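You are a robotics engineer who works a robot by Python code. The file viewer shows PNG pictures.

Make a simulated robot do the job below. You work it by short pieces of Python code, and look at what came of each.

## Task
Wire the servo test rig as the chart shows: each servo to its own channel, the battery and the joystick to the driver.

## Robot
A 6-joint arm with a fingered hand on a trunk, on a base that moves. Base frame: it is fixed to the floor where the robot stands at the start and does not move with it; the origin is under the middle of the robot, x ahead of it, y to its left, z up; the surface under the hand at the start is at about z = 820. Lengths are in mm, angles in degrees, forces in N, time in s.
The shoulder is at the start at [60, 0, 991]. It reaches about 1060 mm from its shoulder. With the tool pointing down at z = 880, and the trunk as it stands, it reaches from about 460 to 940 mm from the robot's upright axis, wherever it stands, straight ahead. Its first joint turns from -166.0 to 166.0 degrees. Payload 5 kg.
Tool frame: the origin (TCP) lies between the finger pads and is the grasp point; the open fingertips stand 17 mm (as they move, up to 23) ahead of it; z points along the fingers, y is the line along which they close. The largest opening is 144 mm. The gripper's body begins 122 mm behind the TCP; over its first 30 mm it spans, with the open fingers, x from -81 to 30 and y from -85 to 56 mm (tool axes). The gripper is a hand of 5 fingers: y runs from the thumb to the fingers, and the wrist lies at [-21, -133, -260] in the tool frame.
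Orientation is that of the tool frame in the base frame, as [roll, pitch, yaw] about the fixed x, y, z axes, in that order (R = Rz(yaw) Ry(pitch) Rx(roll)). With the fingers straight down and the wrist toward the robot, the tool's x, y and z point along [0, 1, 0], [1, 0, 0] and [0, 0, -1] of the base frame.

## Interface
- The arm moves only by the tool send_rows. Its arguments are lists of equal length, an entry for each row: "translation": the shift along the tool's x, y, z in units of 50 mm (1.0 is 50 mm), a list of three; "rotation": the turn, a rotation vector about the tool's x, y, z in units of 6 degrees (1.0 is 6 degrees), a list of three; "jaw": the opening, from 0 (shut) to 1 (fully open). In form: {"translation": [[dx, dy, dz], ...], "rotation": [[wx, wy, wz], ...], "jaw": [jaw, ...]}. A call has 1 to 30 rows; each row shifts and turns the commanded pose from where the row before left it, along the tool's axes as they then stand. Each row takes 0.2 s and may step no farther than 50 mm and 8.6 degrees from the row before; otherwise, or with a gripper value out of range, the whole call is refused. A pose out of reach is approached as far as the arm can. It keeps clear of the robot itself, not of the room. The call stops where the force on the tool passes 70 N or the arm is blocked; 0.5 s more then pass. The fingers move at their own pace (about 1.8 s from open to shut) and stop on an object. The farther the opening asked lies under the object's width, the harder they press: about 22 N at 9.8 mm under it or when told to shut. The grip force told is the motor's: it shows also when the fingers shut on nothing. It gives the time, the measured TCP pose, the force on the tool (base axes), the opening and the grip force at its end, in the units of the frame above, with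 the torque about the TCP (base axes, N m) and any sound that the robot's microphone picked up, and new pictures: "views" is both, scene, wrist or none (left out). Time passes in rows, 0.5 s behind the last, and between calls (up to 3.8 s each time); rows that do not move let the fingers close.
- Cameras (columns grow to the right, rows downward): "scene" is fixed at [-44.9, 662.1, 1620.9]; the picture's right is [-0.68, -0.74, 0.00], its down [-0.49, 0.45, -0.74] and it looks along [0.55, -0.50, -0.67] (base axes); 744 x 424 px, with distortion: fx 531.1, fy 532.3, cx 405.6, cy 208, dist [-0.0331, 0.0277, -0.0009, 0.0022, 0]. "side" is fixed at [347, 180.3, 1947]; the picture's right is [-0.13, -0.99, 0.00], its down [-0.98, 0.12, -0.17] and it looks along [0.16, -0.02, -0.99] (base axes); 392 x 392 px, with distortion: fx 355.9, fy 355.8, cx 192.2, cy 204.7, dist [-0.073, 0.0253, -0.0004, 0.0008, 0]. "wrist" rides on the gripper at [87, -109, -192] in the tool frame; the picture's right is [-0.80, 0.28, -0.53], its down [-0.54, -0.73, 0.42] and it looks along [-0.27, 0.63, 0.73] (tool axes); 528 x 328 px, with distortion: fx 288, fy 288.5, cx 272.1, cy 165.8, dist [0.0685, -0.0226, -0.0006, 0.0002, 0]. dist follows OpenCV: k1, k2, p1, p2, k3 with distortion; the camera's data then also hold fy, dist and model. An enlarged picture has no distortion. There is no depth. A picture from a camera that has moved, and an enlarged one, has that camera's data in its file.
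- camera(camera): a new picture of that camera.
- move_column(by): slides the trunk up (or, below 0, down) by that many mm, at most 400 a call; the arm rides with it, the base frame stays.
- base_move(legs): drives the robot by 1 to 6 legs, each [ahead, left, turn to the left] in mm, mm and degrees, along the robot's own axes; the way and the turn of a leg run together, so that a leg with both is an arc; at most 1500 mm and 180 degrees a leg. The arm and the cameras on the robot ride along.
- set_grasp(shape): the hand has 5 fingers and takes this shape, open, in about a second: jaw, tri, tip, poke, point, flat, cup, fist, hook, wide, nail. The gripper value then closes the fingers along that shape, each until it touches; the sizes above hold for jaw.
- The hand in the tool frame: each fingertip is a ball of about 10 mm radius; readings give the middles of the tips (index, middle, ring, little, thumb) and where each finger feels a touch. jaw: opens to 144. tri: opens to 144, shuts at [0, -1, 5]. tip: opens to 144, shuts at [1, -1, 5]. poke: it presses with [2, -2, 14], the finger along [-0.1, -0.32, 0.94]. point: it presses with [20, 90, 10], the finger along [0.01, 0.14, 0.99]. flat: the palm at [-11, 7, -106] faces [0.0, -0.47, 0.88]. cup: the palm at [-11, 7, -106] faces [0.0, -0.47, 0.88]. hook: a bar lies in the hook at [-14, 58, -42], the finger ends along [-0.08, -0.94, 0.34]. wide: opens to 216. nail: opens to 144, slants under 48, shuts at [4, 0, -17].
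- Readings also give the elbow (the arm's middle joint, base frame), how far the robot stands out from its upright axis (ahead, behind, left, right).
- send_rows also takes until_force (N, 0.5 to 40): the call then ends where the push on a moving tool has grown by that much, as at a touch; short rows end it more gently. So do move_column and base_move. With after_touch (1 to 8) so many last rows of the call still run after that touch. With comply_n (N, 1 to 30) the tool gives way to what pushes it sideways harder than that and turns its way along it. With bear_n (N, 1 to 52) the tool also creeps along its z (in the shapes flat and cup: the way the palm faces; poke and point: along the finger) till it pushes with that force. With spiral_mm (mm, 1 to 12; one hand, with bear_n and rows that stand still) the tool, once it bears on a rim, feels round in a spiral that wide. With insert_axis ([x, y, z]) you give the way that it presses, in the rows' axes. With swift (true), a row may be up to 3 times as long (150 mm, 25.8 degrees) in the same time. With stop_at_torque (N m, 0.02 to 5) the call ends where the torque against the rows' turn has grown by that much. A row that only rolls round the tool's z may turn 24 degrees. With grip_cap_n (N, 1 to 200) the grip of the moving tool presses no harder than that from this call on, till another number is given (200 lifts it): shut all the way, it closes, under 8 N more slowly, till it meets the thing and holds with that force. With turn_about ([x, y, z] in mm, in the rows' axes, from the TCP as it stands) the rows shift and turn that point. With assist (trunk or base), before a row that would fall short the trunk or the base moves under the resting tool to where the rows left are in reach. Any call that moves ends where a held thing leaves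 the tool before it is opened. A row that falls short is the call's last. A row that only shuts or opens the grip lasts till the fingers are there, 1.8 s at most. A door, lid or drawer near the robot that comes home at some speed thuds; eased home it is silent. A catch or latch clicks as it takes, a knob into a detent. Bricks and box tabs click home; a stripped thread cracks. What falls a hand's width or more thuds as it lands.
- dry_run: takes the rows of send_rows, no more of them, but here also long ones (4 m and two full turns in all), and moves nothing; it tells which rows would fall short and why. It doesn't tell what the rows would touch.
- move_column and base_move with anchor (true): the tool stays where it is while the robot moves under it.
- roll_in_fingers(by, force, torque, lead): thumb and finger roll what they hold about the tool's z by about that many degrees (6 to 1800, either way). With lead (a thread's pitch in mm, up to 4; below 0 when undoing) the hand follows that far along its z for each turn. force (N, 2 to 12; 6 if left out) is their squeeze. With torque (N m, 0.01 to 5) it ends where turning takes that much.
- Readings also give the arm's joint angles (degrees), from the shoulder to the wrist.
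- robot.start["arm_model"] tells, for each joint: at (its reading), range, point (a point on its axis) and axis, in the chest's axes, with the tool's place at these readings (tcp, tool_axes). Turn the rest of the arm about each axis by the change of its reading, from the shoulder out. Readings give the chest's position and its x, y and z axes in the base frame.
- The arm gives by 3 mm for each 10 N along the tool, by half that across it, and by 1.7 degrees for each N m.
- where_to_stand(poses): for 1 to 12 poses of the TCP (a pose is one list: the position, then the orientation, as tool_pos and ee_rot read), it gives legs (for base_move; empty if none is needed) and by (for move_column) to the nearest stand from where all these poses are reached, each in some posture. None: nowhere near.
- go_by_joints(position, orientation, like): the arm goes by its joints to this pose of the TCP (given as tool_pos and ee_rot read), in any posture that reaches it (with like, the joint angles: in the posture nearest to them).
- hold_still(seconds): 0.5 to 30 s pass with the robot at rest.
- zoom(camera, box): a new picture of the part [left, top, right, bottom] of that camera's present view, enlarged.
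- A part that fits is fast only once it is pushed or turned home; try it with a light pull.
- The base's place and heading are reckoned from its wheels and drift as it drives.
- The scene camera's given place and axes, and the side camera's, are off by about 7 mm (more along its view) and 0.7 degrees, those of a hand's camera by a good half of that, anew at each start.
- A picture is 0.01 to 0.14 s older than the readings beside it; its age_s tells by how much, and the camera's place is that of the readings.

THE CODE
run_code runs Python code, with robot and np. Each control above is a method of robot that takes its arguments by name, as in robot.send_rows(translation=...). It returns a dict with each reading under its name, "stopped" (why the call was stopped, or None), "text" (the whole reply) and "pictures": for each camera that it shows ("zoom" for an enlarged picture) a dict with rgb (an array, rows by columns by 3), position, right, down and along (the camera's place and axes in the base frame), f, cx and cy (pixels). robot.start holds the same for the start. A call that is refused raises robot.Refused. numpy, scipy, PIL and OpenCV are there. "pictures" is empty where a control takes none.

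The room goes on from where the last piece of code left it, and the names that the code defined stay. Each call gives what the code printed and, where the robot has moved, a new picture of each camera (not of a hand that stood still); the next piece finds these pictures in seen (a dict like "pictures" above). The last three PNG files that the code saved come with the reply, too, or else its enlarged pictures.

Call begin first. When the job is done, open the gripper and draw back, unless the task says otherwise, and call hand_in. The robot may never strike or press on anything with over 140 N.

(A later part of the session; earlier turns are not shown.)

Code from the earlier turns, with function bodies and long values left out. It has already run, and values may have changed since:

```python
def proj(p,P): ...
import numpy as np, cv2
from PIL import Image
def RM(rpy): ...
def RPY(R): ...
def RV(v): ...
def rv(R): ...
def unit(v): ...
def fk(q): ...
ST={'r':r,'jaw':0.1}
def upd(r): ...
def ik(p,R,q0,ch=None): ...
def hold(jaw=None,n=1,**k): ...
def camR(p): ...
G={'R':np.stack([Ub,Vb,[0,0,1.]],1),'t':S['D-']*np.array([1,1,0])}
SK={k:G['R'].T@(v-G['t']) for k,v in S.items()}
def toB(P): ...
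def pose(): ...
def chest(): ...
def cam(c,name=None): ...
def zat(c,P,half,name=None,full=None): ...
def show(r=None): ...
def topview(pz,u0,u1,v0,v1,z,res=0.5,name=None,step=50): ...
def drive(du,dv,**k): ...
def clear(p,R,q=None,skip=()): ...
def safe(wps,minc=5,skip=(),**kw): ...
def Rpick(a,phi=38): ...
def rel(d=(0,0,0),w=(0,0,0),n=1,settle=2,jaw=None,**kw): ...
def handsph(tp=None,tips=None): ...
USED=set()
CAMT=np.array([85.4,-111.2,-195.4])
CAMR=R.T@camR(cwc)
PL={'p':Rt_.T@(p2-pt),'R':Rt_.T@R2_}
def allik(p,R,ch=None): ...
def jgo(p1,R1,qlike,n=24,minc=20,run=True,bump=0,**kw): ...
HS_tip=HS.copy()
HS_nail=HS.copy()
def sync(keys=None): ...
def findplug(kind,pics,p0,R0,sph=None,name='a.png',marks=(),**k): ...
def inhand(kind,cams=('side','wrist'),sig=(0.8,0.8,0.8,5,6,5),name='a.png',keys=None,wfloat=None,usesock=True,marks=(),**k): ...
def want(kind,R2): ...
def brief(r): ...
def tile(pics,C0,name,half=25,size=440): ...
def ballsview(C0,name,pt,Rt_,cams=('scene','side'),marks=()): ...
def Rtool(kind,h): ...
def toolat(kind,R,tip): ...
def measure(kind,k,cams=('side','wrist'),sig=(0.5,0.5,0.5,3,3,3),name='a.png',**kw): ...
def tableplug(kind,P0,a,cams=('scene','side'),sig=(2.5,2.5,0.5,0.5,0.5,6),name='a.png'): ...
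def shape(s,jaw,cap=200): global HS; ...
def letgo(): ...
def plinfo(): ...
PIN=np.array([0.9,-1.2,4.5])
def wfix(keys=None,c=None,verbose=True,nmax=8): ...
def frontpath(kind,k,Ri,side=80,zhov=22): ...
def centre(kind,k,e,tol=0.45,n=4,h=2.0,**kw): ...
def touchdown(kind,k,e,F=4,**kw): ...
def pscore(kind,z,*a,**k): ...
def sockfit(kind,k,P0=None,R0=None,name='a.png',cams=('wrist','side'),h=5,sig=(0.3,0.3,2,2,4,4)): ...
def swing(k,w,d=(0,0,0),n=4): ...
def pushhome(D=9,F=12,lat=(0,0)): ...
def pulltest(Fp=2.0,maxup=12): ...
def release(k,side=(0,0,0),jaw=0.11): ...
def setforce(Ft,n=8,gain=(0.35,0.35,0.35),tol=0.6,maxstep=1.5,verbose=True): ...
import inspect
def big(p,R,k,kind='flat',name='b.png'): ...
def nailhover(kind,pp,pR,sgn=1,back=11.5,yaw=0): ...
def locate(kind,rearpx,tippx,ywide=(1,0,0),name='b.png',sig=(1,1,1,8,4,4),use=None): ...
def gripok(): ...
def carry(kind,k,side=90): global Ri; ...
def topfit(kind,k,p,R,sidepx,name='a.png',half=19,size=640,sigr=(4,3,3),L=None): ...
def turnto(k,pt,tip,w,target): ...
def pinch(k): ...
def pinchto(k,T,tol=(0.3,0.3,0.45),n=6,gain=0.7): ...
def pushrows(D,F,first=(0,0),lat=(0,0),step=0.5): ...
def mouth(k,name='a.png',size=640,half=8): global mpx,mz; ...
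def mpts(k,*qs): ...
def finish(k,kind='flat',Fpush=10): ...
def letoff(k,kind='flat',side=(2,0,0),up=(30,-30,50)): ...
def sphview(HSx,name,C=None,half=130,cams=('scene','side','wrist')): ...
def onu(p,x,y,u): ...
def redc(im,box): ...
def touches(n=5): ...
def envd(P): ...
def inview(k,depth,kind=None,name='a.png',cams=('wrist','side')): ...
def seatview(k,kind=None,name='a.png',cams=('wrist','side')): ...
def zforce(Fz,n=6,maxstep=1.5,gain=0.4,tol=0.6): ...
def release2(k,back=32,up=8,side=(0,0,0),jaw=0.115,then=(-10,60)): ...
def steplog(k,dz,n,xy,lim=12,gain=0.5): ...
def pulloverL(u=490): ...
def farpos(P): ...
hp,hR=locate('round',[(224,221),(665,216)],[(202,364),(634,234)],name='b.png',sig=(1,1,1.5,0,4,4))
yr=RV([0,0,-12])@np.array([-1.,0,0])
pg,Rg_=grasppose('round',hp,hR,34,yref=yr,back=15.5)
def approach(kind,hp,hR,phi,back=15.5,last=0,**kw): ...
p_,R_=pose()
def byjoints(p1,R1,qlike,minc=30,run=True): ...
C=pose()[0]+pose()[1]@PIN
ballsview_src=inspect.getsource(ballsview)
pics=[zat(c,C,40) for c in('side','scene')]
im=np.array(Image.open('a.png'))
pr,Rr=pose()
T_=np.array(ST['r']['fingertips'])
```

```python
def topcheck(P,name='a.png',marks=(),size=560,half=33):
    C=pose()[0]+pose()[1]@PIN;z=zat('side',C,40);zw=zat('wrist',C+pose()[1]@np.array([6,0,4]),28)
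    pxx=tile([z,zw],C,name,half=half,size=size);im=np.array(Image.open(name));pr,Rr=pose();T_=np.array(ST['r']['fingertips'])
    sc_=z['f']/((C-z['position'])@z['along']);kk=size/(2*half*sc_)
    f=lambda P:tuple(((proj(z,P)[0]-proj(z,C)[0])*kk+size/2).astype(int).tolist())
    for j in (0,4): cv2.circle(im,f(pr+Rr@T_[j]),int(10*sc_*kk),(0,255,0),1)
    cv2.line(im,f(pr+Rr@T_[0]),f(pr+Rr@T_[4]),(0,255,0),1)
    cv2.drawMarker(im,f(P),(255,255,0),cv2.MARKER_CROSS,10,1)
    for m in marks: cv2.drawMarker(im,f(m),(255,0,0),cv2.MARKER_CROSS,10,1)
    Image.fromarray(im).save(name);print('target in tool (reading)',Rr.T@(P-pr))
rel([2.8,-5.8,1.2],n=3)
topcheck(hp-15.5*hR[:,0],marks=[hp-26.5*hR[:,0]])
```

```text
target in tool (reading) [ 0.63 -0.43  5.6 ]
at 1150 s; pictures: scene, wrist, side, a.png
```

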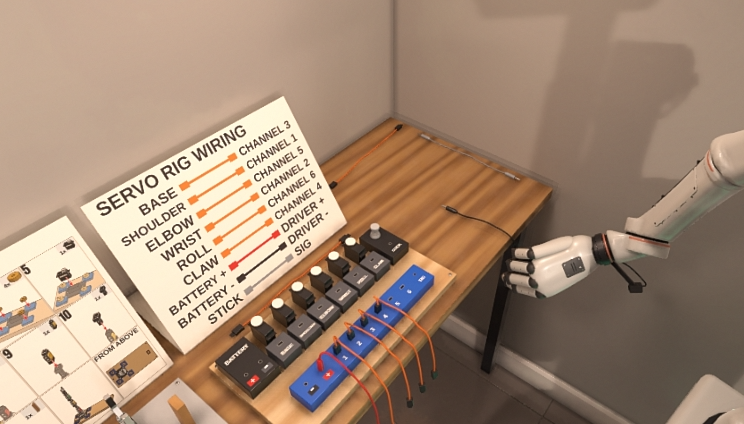

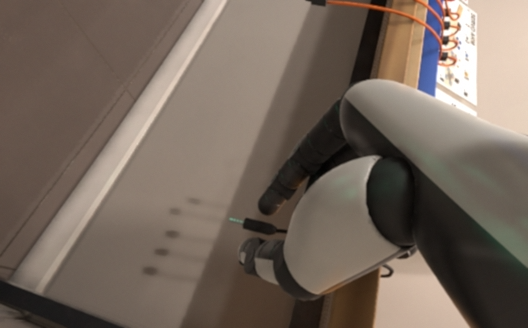

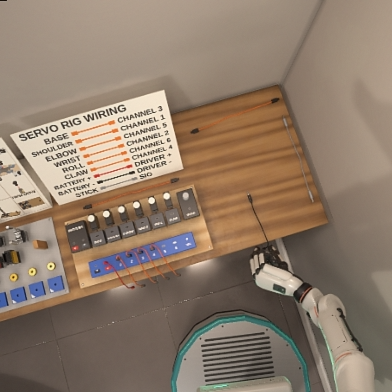

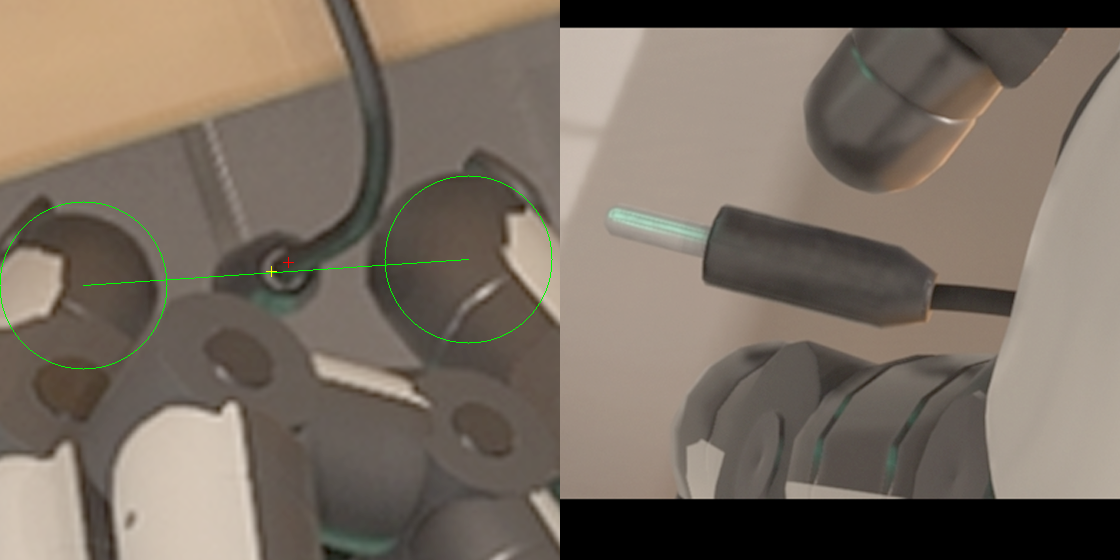

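```python
R0=pose()[1];a0=R0.T@hR[:,0]
r=hold(0.0,n=4,grip_cap_n=5);A=touches(3)
r=hold(0.0,n=2,grip_cap_n=11);A=touches(3)
def setPL(kind,a0,y0=(0,-1,0),back=15.5,sig=(0.5,0.5,0.5,0,3,1.5),name='a.png'):
    c=cam('wrist');Rt2=camR(c)@CAMR.T;pt2=c['position']-Rt2@CAMT;a0=unit(a0);y=unit(np.array(y0,float)-a0*(a0@np.array(y0,float)));Rp=np.stack([a0,y,np.cross(a0,y)],1)
    p0=PIN+[0.3,1.6,-0.4]+back*a0
    p,R=findplug(kind,[zat('wrist',pt2+Rt2@p0,22,full=c)],pt2+Rt2@p0,Rt2@Rp,handsph((pt2,Rt2)),sig=sig,pivot=-back,pol=False,name=name)
    PL.update(p=Rt2.T@(p-pt2),R=Rt2.T@R);plinfo()
setPL('round',a0+[0,-0.06,0])
if A is not None and abs((A[0]+A[1])/2@np.array([-0.56,0,0.83])-3.2)<2.3:
    p,R=pose();R0_=Rtool('round',[0,1,0])
    r=safe([(p+[0,-25,40],R),([525,-135,860],R0_),([510,-110,1000],R0_),([470,-40,1120],R0_),([300,-20,1120],R0_)],lin=20)
    hold(n=3);A=touches(3)
    p2,R2,pt2,Rt2=inhand('round',cams=('scene','wrist'),sig=(1.2,1.2,1.2,0,3,3),name='b.png');plinfo()
    zat('scene',pose()[0]+[0,0,-90],150,'c.png')
```

```text
touch idx [0.87 5.07 6.03] thumb [-0.1  -5.2   5.17] centres [ 0.9 13.3  4.8] [ -0.5 -13.6   3.5] mid [ 0.38 -0.07  5.6 ]
touch idx [0.8  5.03 6.03] thumb [ 0.07 -4.47  4.5 ] centres [ 1.9 11.9  5.6] [ -0.2 -12.4   4.1] mid [0.43 0.28 5.27]
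plug [533.3  -99.06 704.68] d [1.26 0.53 0.81] hand off [0. 0. 0.] score 0.32 axis [ 0.08 -0.05 -1.  ] wide [ 0.98 -0.2   0.08]
in tool [13.02 -1.2  12.83] axis [ 0.82 -0.04  0.57] phi 35.1 wide [-0.04 -1.   -0.02] pinch in plug [-14.7    0.64  -0.15]
check: worst (31.8, 'wallR', 'h37', [525.0, -135.0, 860.0]) maxjstep 5.6 ikerr 0.0 qend [  5.  -7.   0. 111. -94. -65.  43.] min|J6| 65.0
t 1163.6 p [ 300.64  -22.82 1119.21] x [-0.04 -0.57 -0.82] z [-0.03  0.82 -0.57] F [ 0.02  0.71 -0.3 ] w 3.6 g 11.6 q [5.0, -7.5, 0.0, 112.2, -92.9, -65.0, 41.2] 
touch idx [0.7  4.93 6.03] thumb [-0.07 -4.97  4.9 ] centres [ 0.4 11.1  4.9] [ -0.2 -12.4   4.1] mid [ 0.32 -0.02  5.47]
wfix ['SIG', '6', '5', 'STICK', 'ROLL', 'WRIST', 'ELBOW', 'SHOULDER', 'D-', 'BASE'] of 11 [ 0.44 -0.7   0.74  0.05 -0.07 -0.05]
true [ 301.46  -22.24 1119.99] minus reading [0.71 0.5  0.78] [-0.08 -0.17 -0.11]
plug [ 301.94  -18.57 1101.9 ] d [ 0.04  0.5  -0.04] hand off [-0.   -0.01 -0.02] score 0.66 axis [ 0.01  0.02 -1.  ] wide [1.   0.   0.01]
in tool [12.75 -1.25 13.26] axis [ 0.81 -0.06  0.58] phi 35.5 wide [-0.05 -1.   -0.03] w 3.6 g 10.8
in tool [12.75 -1.25 13.26] axis [ 0.81 -0.06  0.58] phi 35.5 wide [-0.05 -1.   -0.03] pinch in plug [-14.72   0.8    0.25]
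at 1166 s; pictures: scene, wrist, side, a.png, b.png, c.png
```

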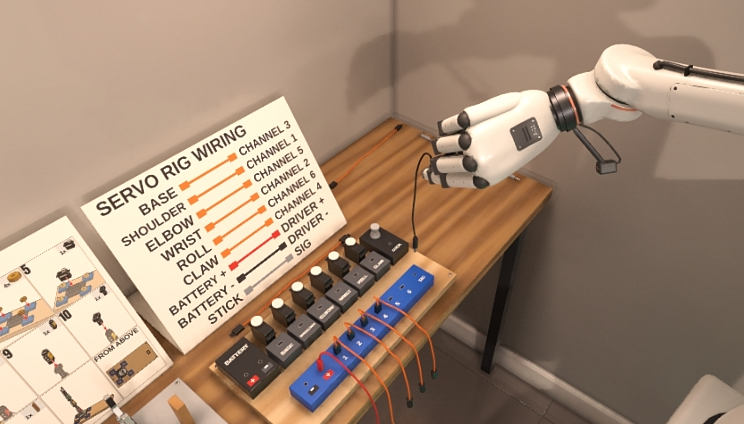

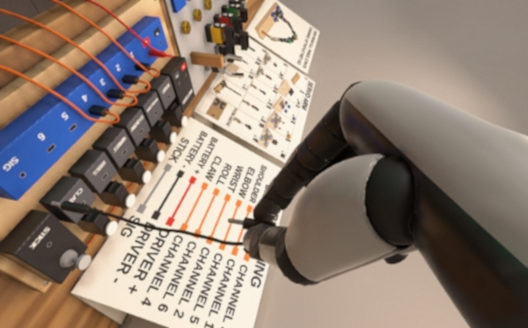

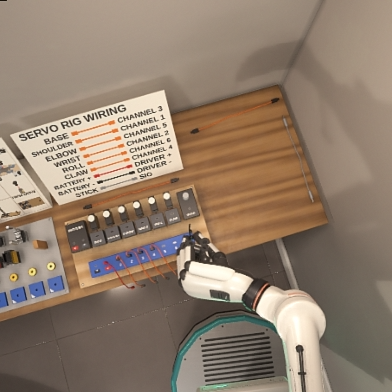

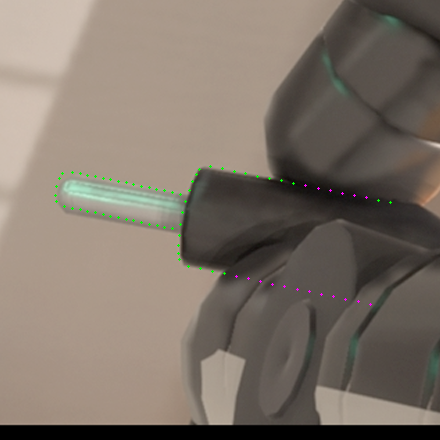

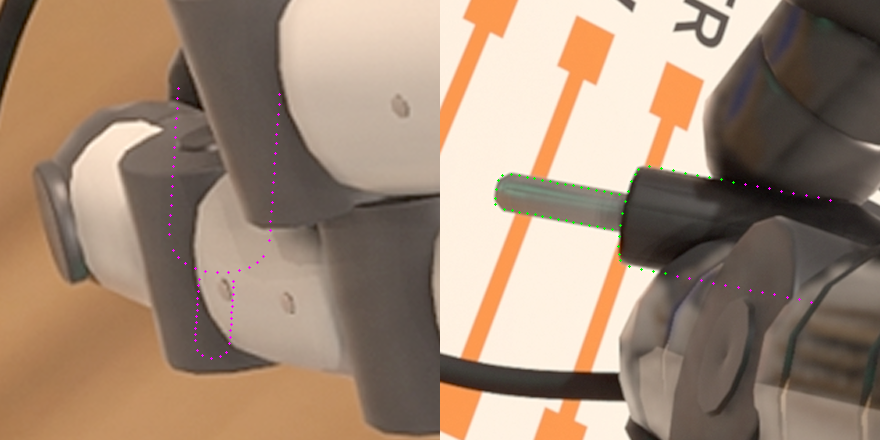

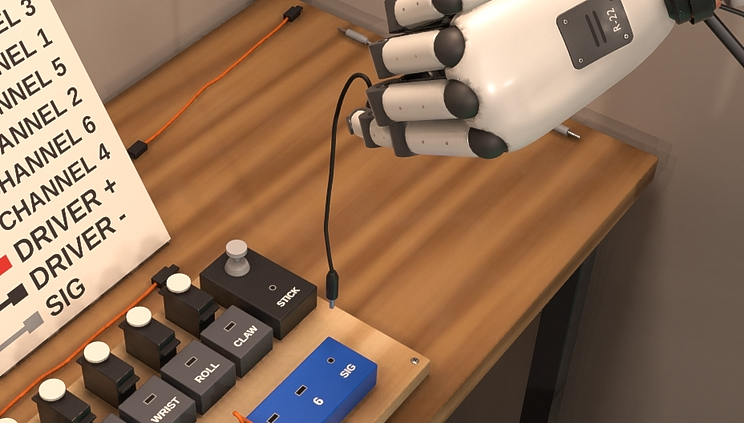

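```python
k='D-';kind='round'
for yaw in (-50,-60,-70):
    Ri=Rtool(kind,RV([0,0,yaw])@np.array([0,1.,0]));P=toolat(kind,Ri,SK[k]-[0,0,14]);print(yaw,clear(P,Ri)[:4],allik(P,Ri)[:1])
Ri=Rtool(kind,RV([0,0,-60])@np.array([0,1.,0]));hov=toolat(kind,Ri,SK[k]+[0,0,22])
P1=np.array([hov[0]-5,-140,1130])
r=safe([([300,-60,1140],R0_)])
r=jgo(P1,Ri,[-50,0,0,110,-90,50,40])
if isinstance(r,dict) and not r['stopped'] and gripok():
    hold(n=5);r=safe([([hov[0]-5,-140,hov[2]+15],Ri)],lin=15);hold(n=2)
    zat('side',[30,-80,850],110,'c.png')
    r=safe([([hov[0]-10,-95,hov[2]+8],Ri),([hov[0]-8,-40,hov[2]+5],Ri),(hov,Ri)],lin=10)
    p,R,pt,e=measure(kind,k,cams=('wrist',),sig=(0.4,0.4,0.4,0,1.5,1.5),name=None);plinfo()
    big(p,R,k,kind,name='a.png');zat('side',[30,-40,850],90,'b.png')
```

```text
-50 [(4.4, 'driver', 'h8'), (7.9, 'plugD+', 'h8'), (28.0, 'kit', 'h5'), (30.9, 'board', 'h8')] [array([ -57.,   30.,    0.,  100., -106.,   54.,   44.])]
-60 [(4.4, 'driver', 'h8'), (11.1, 'plugD+', 'h8'), (27.6, 'kit', 'h6'), (30.9, 'board', 'h8')] [array([ -59.,   35.,    0.,   91., -100.,   65.,   37.])]
-70 [(4.4, 'driver', 'h8'), (14.4, 'plugD+', 'h8'), (27.8, 'kit', 'h6'), (30.9, 'board', 'h8')] [array([-60.,  41.,   0.,  81., -96.,  77.,  30.])]
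check: worst (254.0, 'driver', 'h8', [300.0, -41.0, 1130.0]) maxjstep 3.1 ikerr 0.0 qend [  6. -14.   0. 115. -95. -68.  46.] min|J6| 66.0
t 1166.9 p [ 300.73  -60.98 1142.71] x [-0.04 -0.58 -0.82] z [-0.03  0.82 -0.58] F [-0.38 -0.44  0.  ] w 3.6 g 11.2 q [6.4, -13.6, 0.0, 114.6, -94.5, -68.6, 46.7] 
q1 [-71.  10.   0.  90. -92.  88.   5.] 0.0
clear (250.7, 'plugD+', 'h0') J2min -28.0 J4max 133.0 min tool z-down 0.45
every row is in reach
t 1173.5 p [ -11.27 -140.95 1126.21] x [-0.53 -0.25 -0.81] z [ 0.69  0.44 -0.58] F [0.18 0.48 0.4 ] w 3.7 g 10.4 q [-71.0, 10.6, 0.0, 90.7, -92.2, 87.7, 5.3] 
check: worst (93.0, 'kit', 'h4', [-8.0, -140.0, 932.0]) maxjstep 3.9 ikerr 0.0 qend [-71.  20.   0. 106. -98.  77.  35.] min|J6| 77.0
t 1178.7 p [  -6.48 -139.64  934.71] x [-0.53 -0.25 -0.81] z [ 0.69  0.44 -0.58] F [-1.3   0.12 -0.5 ] w 3.7 g 10.8 q [-70.8, 19.9, 0.0, 106.6, -97.6, 76.9, 34.8] 
check: worst (19.8, 'plugD+', 'h8', [-3.0, -2.0, 917.0]) maxjstep 2.9 ikerr 0.0 qend [-59.  32.   0.  91. -98.  66.  32.] min|J6| 66.0
t 1183.2 p [ -0.39   0.13 915.11] x [-0.53 -0.25 -0.81] z [ 0.69  0.43 -0.58] F [ 0.41 -0.58 -0.3 ] w 3.7 g 10.5 q [-58.5, 32.3, 0.0, 90.7, -97.5, 65.9, 31.9] 
wfix ['D-', 'B+', 'B-', 'BASE', 'SHOULDER', 'WRIST'] of 7 [-2.19  0.11  0.63 -0.1  -0.05  0.12]
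true [ -0.7    1.29 914.42] minus reading [-0.32  1.16 -0.69] [-0.18  0.07 -0.03]
plug [  2.28   2.47 896.  ] d [-0.08 -0.21 -0.29] hand off [-0.04  0.01  0.01] score 0.3 axis [-0.03 -0.02 -1.  ] wide [ 0.5  -0.87  0.  ]
in tool [13.07 -1.43 13.31] axis [ 0.83 -0.05  0.55] phi 33.6 wide [-0.04 -1.   -0.03] w 3.7 g 10.5
== tip [ 1.86  2.22 19.58] skew [ 1.03 -1.71  0.  ]
in tool [13.07 -1.43 13.31] axis [ 0.83 -0.05  0.55] phi 33.6 wide [-0.04 -1.   -0.03] pinch in plug [-15.01   0.55   0.59]
at 1184 s; pictures: scene, wrist, side, c.png, a.png, b.png
```

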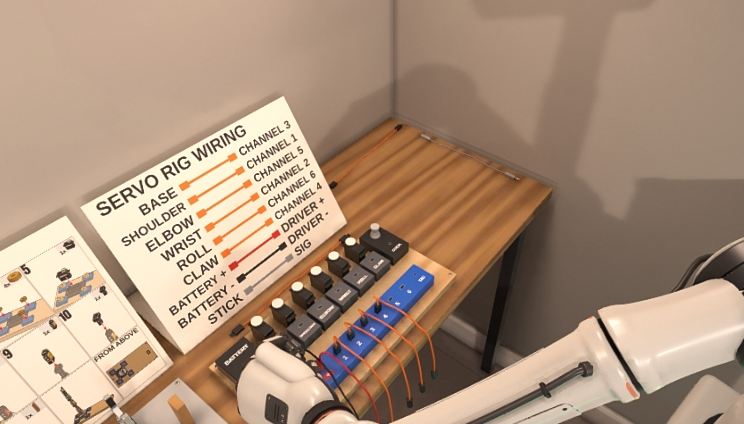

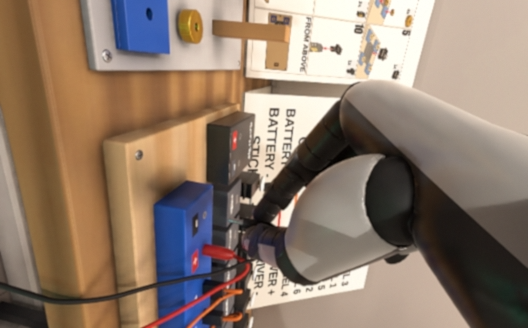

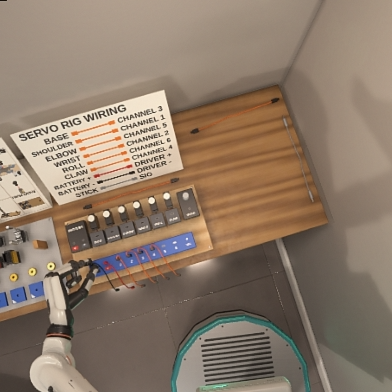

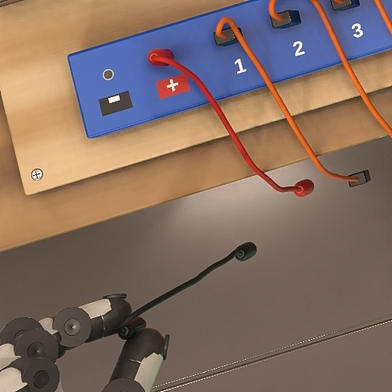

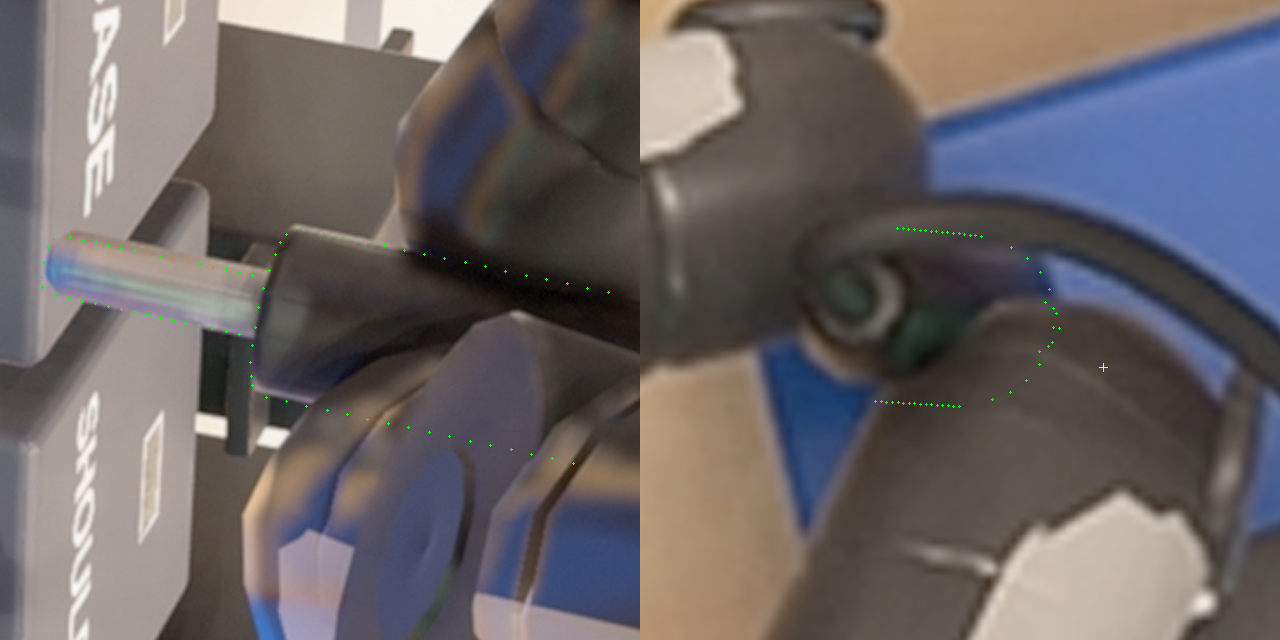

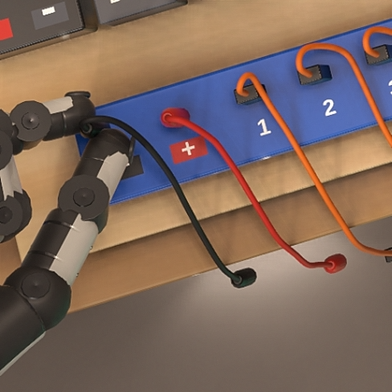

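```python
p,R,pt,e=topfit('round',k,p,R,(857,297),L=26.5,sigr=(0,1.5,1.5),name='b.png')
w=rv(want('round',R))*0.7;print(w)
c0=pinch(k);off=RV(w)@(c0-e);print('pinch over tip',off)
turnto(k,pt,SK[k]+e,w,[0,0,5])
pinchto(k,off+[0,0,1.4],n=4,tol=(0.45,0.45,0.6))
inview(k,-1.2)
```

```text
top [ 3.47  3.69 59.97] [0.06, 0.06] shift [ 0.4   0.74 -0.09]
plug [  2.4    2.59 895.78] d [-0.15 -0.38 -0.13] hand off [0. 0. 0.] score 0.3 axis [-0.04 -0.04 -1.  ] wide [ 0.5  -0.87  0.01]
in tool [13.17 -1.37 13.55] axis [ 0.84 -0.07  0.53] phi 32.3 wide [-0.05 -1.   -0.04] pinch in plug [-15.19   0.83   1.09]
== tip [ 1.8   2.02 19.38] skew [ 2.31 -2.48  0.  ]
[ 1.62 -1.73  0.  ]
pinch over tip [-0.16 -0.91 29.21]
pinchto [[-1.15, -2.44, 34.47], [-0.32, -1.09, 30.87]]
pinch rel socket [-0.53 -1.43 30.98] n 4
at 1188 s; pictures: scene, wrist, side, b.png, a.png
```

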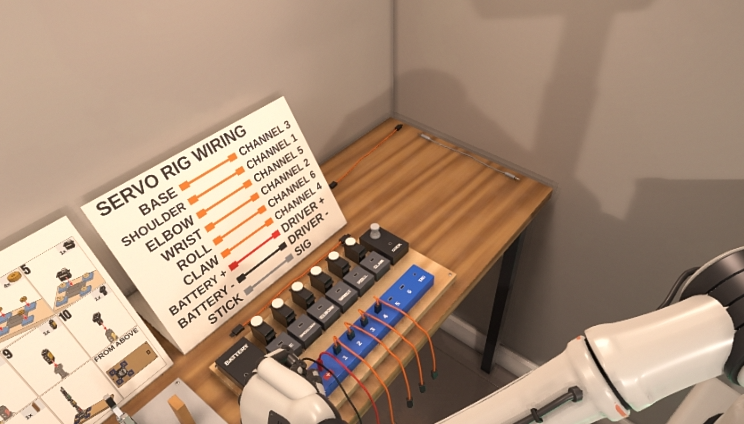

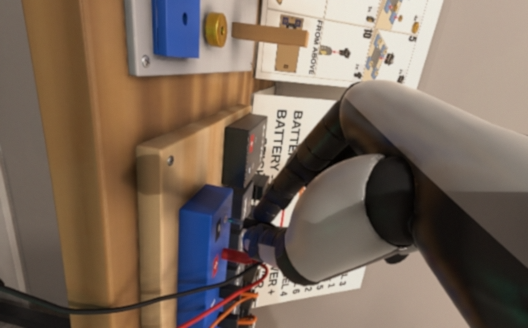

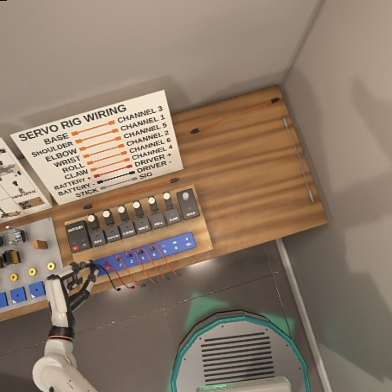

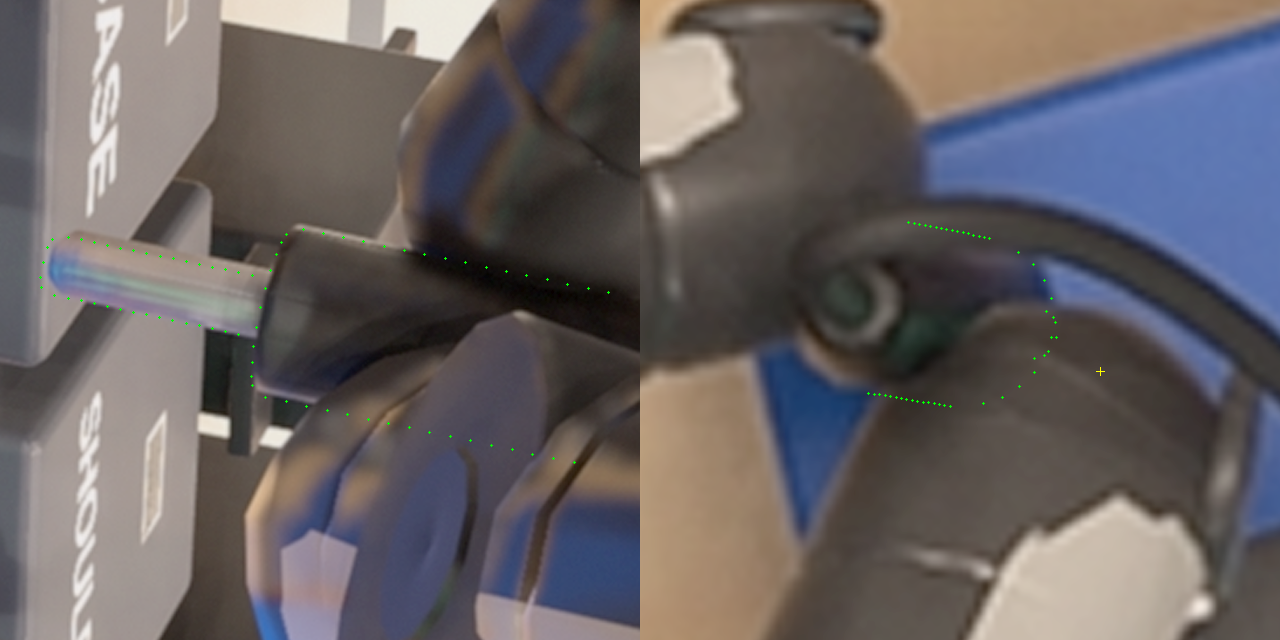

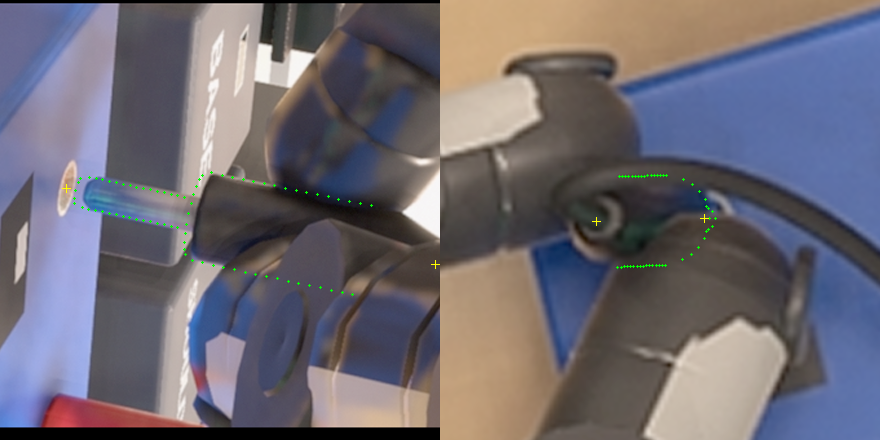

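```python
hold(n=1,grip_cap_n=13)
h,F=pushrows(9,6,first=(0,-0.2));c=inview(k,5,name='c.png')
if F[2]<4.5 and c[2]<26.5:
    h,F=pushrows(7,7);c=inview(k,10,name='b.png')
    if F[2]<9 and not h:
        h,F=pushrows(6,7);inview(k,14)
touches(2)
```

```text
push  [] [-0.46  0.2   3.09]
pinch rel socket [-0.84 -0.97 23.46] n 2
push  [] [-0.33 -1.16  7.37]
pinch rel socket [-1.08 -1.09 18.26] n 2
push  ['heard: snap'] [ 0.66 -2.75  9.59]
pinch rel socket [-0.77 -0.37 13.52] n 2
touch idx [1.3  3.55 6.35] thumb [-0.4  -6.55  5.3 ] centres [ 2.1 11.1  5.4] [  0.  -13.5   4.3] mid [ 0.45 -1.5   5.83]
at 1201 s; pictures: scene, wrist, side, c.png, b.png, a.png
```

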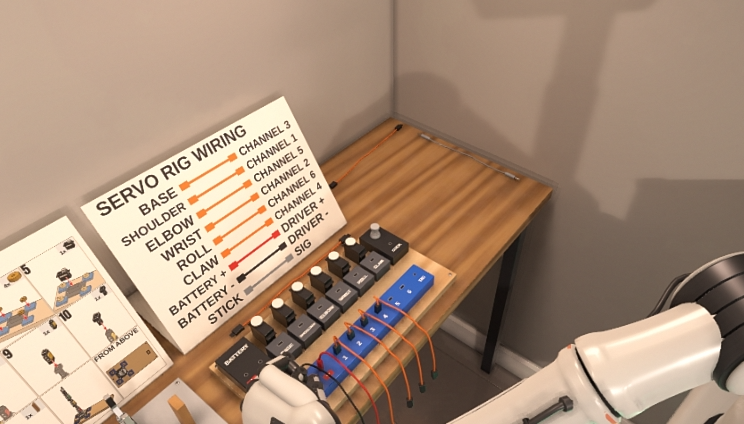

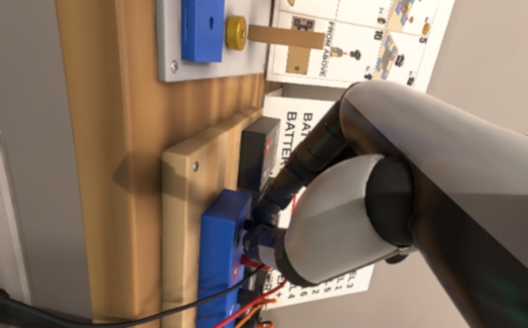

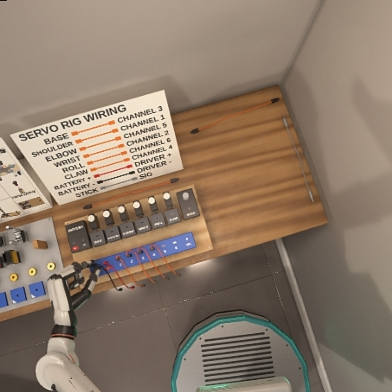

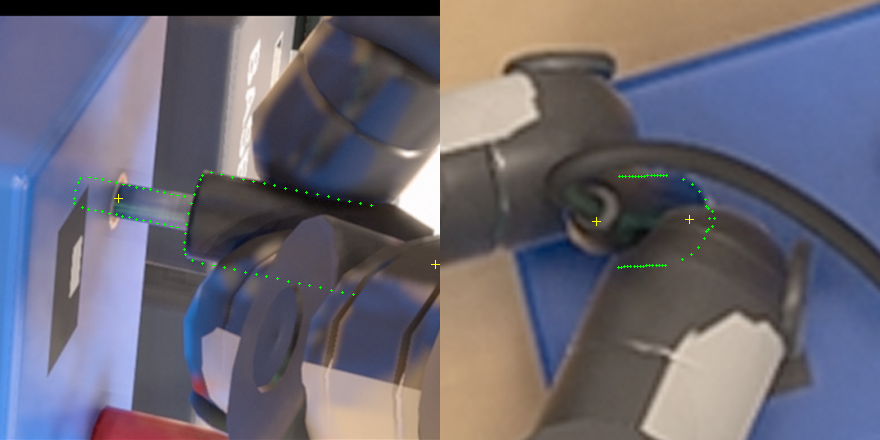

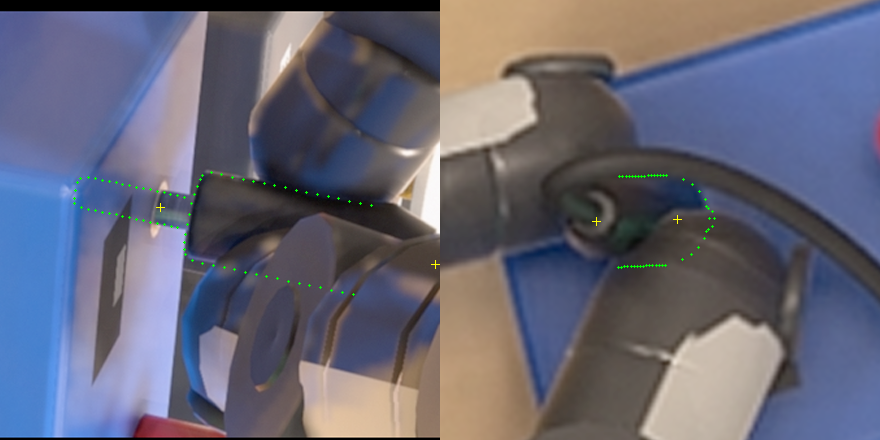

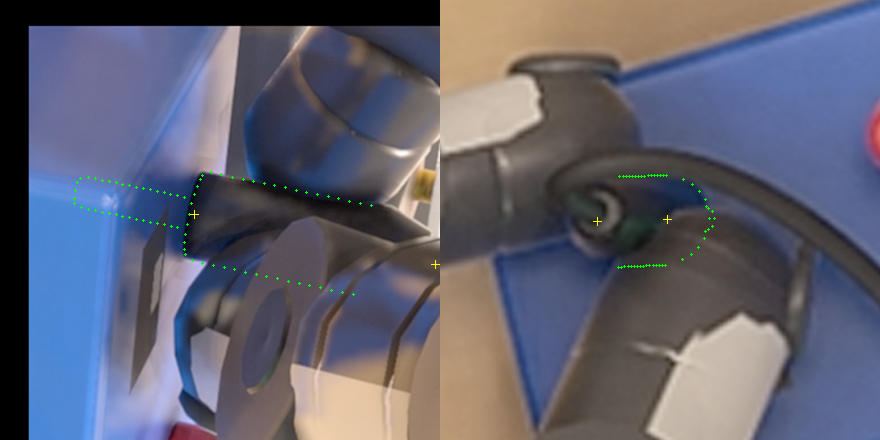

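```python
def seal(k,lat=(0,0),Fp=10.5):
    r=rel([lat[0],lat[1],-0.5],n=2);zforce(Fp,n=3,tol=1.2)
    zforce(0,maxstep=2.0,n=6,tol=1.2);F=zforce(-3.0,maxstep=0.7,n=7,tol=0.7);seatview(k,name='b.png')
    zforce(7,maxstep=2.2,n=5,tol=1.5);return F
F=seal(k,(0.2,-1.2))
def release2(k,back=32,up=8,side=(0,0,0),jaw=0.115,then=(-10,60)):
    r=hold(jaw,n=1);USED.add(k);p,R=pose();h=unit(R[:,2]*[1,1,0])
    r=rel(-back*h+[0,0,up]+np.array(side),n=8,settle=0,until_force=3.5);brief(r)
    if r['stopped']: return r
    r=rel(then[0]*h+[0,0,then[1]],n=8,settle=0,until_force=3.5);brief(r);return r
if F[2]<-2.2:
    r=release2(k,back=34,up=14,then=(0,60))
    if not r['stopped']: r=safe([(pose()[0]+[0,-10,60],pose()[1])])
    seatview(k,name='a.png');zat('side',[90,-40,850],130,'c.png')
```

```text
zforce 10.5 [[0.1, -1.6, 10.8]] []
zforce 0 [[0.4, -1.1, 10.8], [-0.7, -2.8, 8.2], [-1.9, -2.2, 3.4], [-1.3, -1.7, 1.3], [-1.8, -2.1, 0.2]] []
zforce -3.0 [[-1.8, -2.1, 0.1], [-0.9, -0.7, 0.8], [-2.5, 0.3, -1.4], [-1.1, -0.0, -2.7]] []
zforce 7 [[-1.2, -0.3, -2.9], [-0.3, -0.2, 0.8], [0.2, -0.1, 4.1], [-0.5, 0.3, 5.7]] []
z 890.8 p [-32.35 -21.3 ] F [ 0.34 -0.97  0.1 ] w 16.4 g 0.1 touch None | None | []
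z 949.7 p [-32.95 -18.87] F [-0.29  0.66 -0.4 ] w 16.4 g 0.1 touch None | None | []
check: worst (71.4, 'plugD-', 'h8', [-33.0, -22.0, 970.0]) maxjstep 2.7 ikerr 0.0 qend [-63.  28.   0.  84. -95.  75.  18.] min|J6| 73.0
t 1225.0 p [ -31.88  -28.08 1010.51] x [-0.5  -0.23 -0.84] z [ 0.71  0.45 -0.54] F [ 0.08  0.49 -0.7 ] w 16.4 g 0.1 q [-63.2, 28.0, 0.0, 84.5, -95.2, 75.3, 17.9]
at 1225 s; pictures: scene, wrist, side, b.png, a.png, c.png
```

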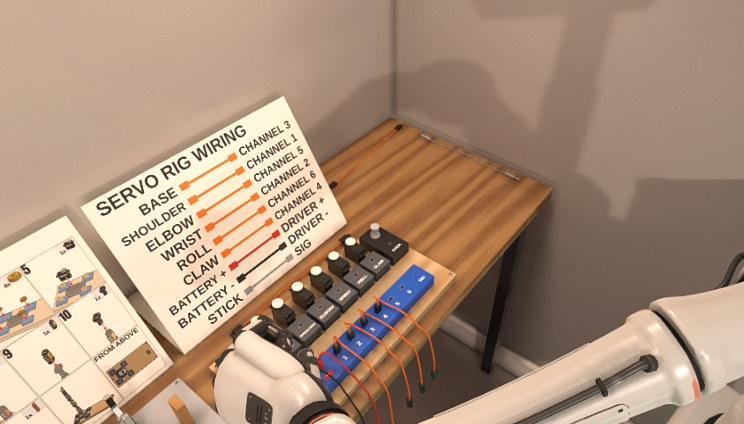

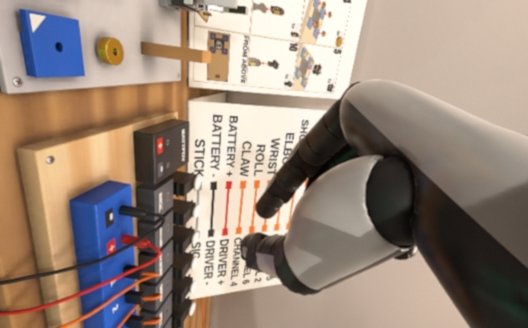

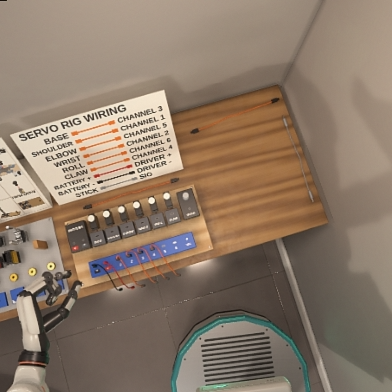

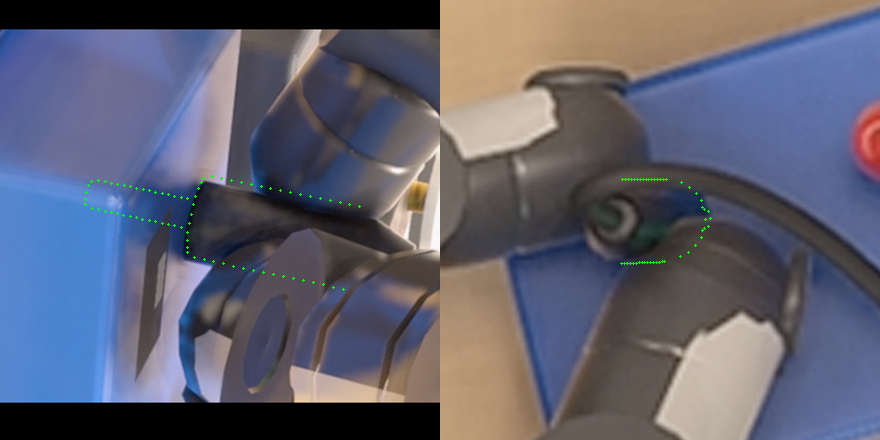

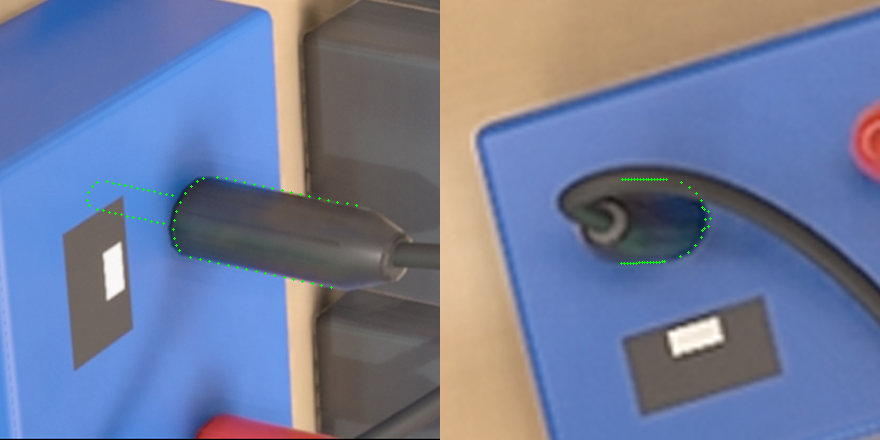

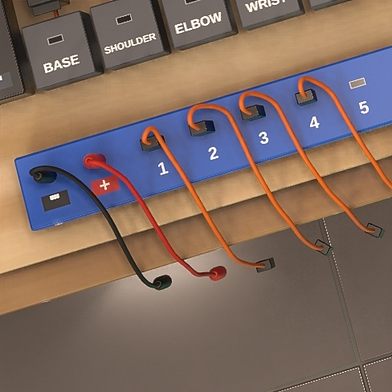

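```python
cp,cR=chest();print(cp,rv(cR))
Rb=Rpick([-1,-0.06,0],0)
HS=HS_nail
for dv in (110,160,210):
    ch=(cp+[0,dv,0],cR);print(dv,allik(np.array([420,338,815.]),Rb,ch),allik(np.array([420,338,860.]),Rb,ch))
print(clear(np.array([420,338,815.]),Rb)[:4])
z=zat('side',[420,280,820],200);topview(z,240,740,150,410,822,res=0.55,name='c.png',step=50)
pp,pR=tableplug('flat',[406,338],[-1,-0.06],name='b.png')
sp,sR=tableplug('flat',[312,197],[1,0.0],name='a.png')
```

```text
[ 328.47 -669.61  988.61] [-0.12 -0.05 80.12]
110 [array([ -1.,  55.,   0.,  52.,   1.,  43., -31.]), array([  -1.,   55.,    0.,   52., -156.,  -43.,  171.])] [array([ -1.,  53.,   0.,  49.,  -1.,  49., -31.]), array([  -1.,   53.,    0.,   49., -156.,  -49.,  174.])]
160 [array([ -0.,  45.,   0.,  70.,   7.,  35., -33.]), array([  -0.,   45.,    0.,   70., -155.,  -35.,  165.])] [array([ -0.,  42.,   0.,  68.,   4.,  40., -32.]), array([  -0.,   42.,    0.,   68., -156.,  -40.,  168.])]
210 [array([  0.,  37.,   0.,  84.,  13.,  29., -37.]), array([   0.,   37.,    0.,   84., -153.,  -29.,  158.])] [array([  0.,  34.,   0.,  82.,   8.,  34., -35.]), array([   0.,   34.,    0.,   82., -154.,  -34.,  163.])]
[(-1.0, 'table', 'h10'), (21.6, 'wallB', 'h4'), (42.8, 'chart', 'h13'), (125.5, 'board', 'h10')]
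plug [408.07 337.23 822.7 ] d [ 2.07 -0.77 -0.1 ] hand off [0. 0. 0.] score 0.44 axis [-1.  -0.1  0. ] wide [ 0.1  -0.99 -0.01]
plug [311.89 196.99 822.22] d [-0.11 -0.01 -0.58] hand off [0. 0. 0.] score 0.47 axis [ 1.    0.01 -0.01] wide [-0.01  1.   -0.01]
at 1225 s; pictures: c.png, b.png, a.png
```

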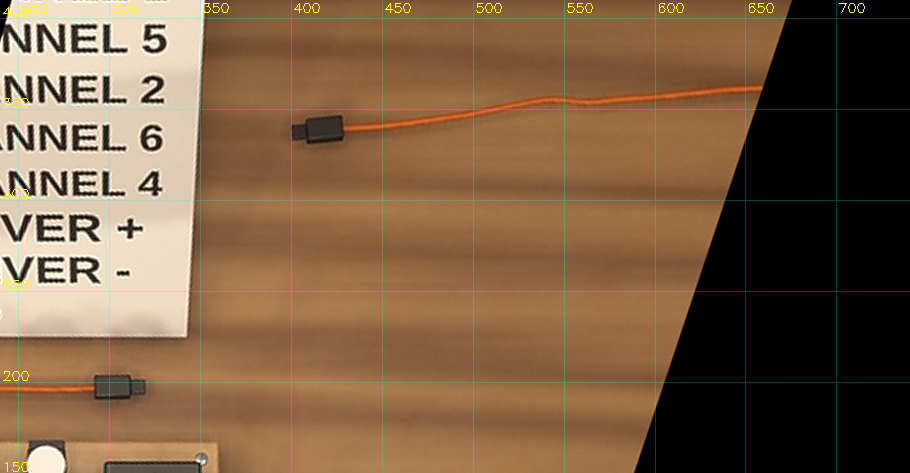

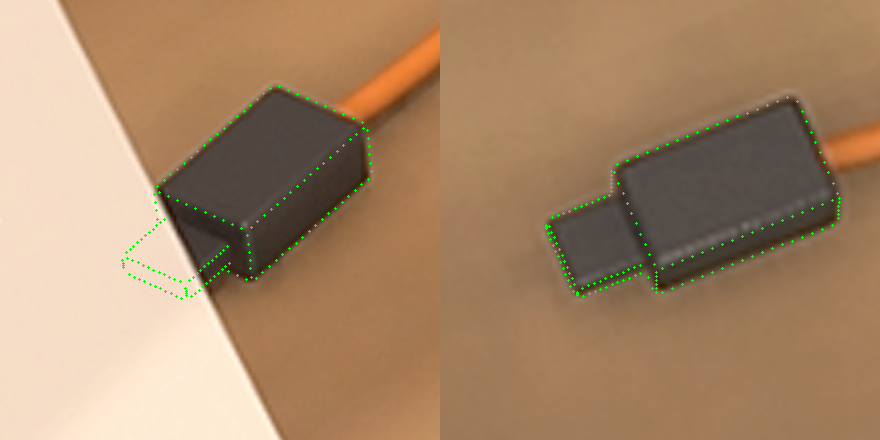

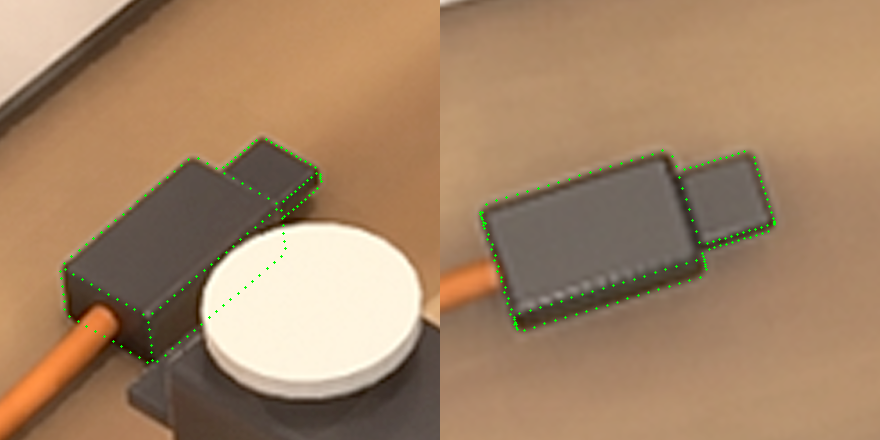

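```python
HS=HS_tip
r=safe([(pose()[0]+[40,-10,90],pose()[1])])
Rm=Rpick([-0.6,-0.8,0],0)
print(allik(np.array([440,0,1020.]),Rm))
r=byjoints([440,0,1020.],Rm,[5,25,0,80,-120,-90,120])
if r and not r['stopped']:
    shape('nail',0.16)
    print(sync())
    r=drive(0,210)
    print(sync(),chest()[0],pose()[0])
```

```text
check: worst (130.0, 'plugD-', 'h0', [-22.0, -31.0, 1033.0]) maxjstep 2.8 ikerr 0.0 qend [-62.  18.   0.  85. -92.  77.   8.] min|J6| 75.0
t 1226.4 p [   9.6   -41.85 1100.41] x [-0.5  -0.23 -0.84] z [ 0.71  0.45 -0.54] F [-0.63 -0.1   0.4 ] w 16.4 g 0.0 q [-61.8, 18.1, 0.0, 85.9, -92.2, 76.9, 7.9] 
[array([  12.,   24.,    0.,   74.,   11.,   89., -109.]), array([  12.,   24.,    0.,   74., -117.,  -89.,  124.])]
q1 [  12.   24.    0.   74. -117.  -89.  124.] err 0.0 worst (138.0, 'wallR', 'h37', np.float64(1.0))
t 1234.2 p [ 439.57    0.65 1020.91] x [-0.6 -0.8  0. ] z [ 0. -0. -1.] F [ 0.74  0.18 -0.3 ] w 16.4 g 0.0 q [11.9, 23.7, 0.0, 74.0, -116.7, -89.3, 123.5] 
wfix ['SIG', '6', 'STICK', '5', 'CLAW', 'ROLL', 'WRIST', 'ELBOW', 'SHOULDER', 'BASE'] of 10 [-0.21  1.27  2.08 -0.04 -0.05  0.02]
true [ 440.7     0.16 1019.23] minus reading [ 1.11 -0.59 -1.68] [-0.17 -0.09  0.08]
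10
drive None [-21.8, 83.4, 0.2] [ 331.02 -461.81  988.13]
wfix ['STICK', 'CLAW', 'ROLL', 'WRIST', 'ELBOW'] of 5 [-2.38  1.89  1.89  0.11  0.18  0.11]
true [ 434.54  211.81 1018.75] minus reading [-1.42  2.72  0.42] [-0.05  0.07  0.09]
5 [ 330.33 -459.2   988.55] [ 434.54  211.81 1018.75]
at 1240 s; pictures: scene, wrist, side, 3940_zoom.png, 3941_zoom.png, 3942_zoom.png
```

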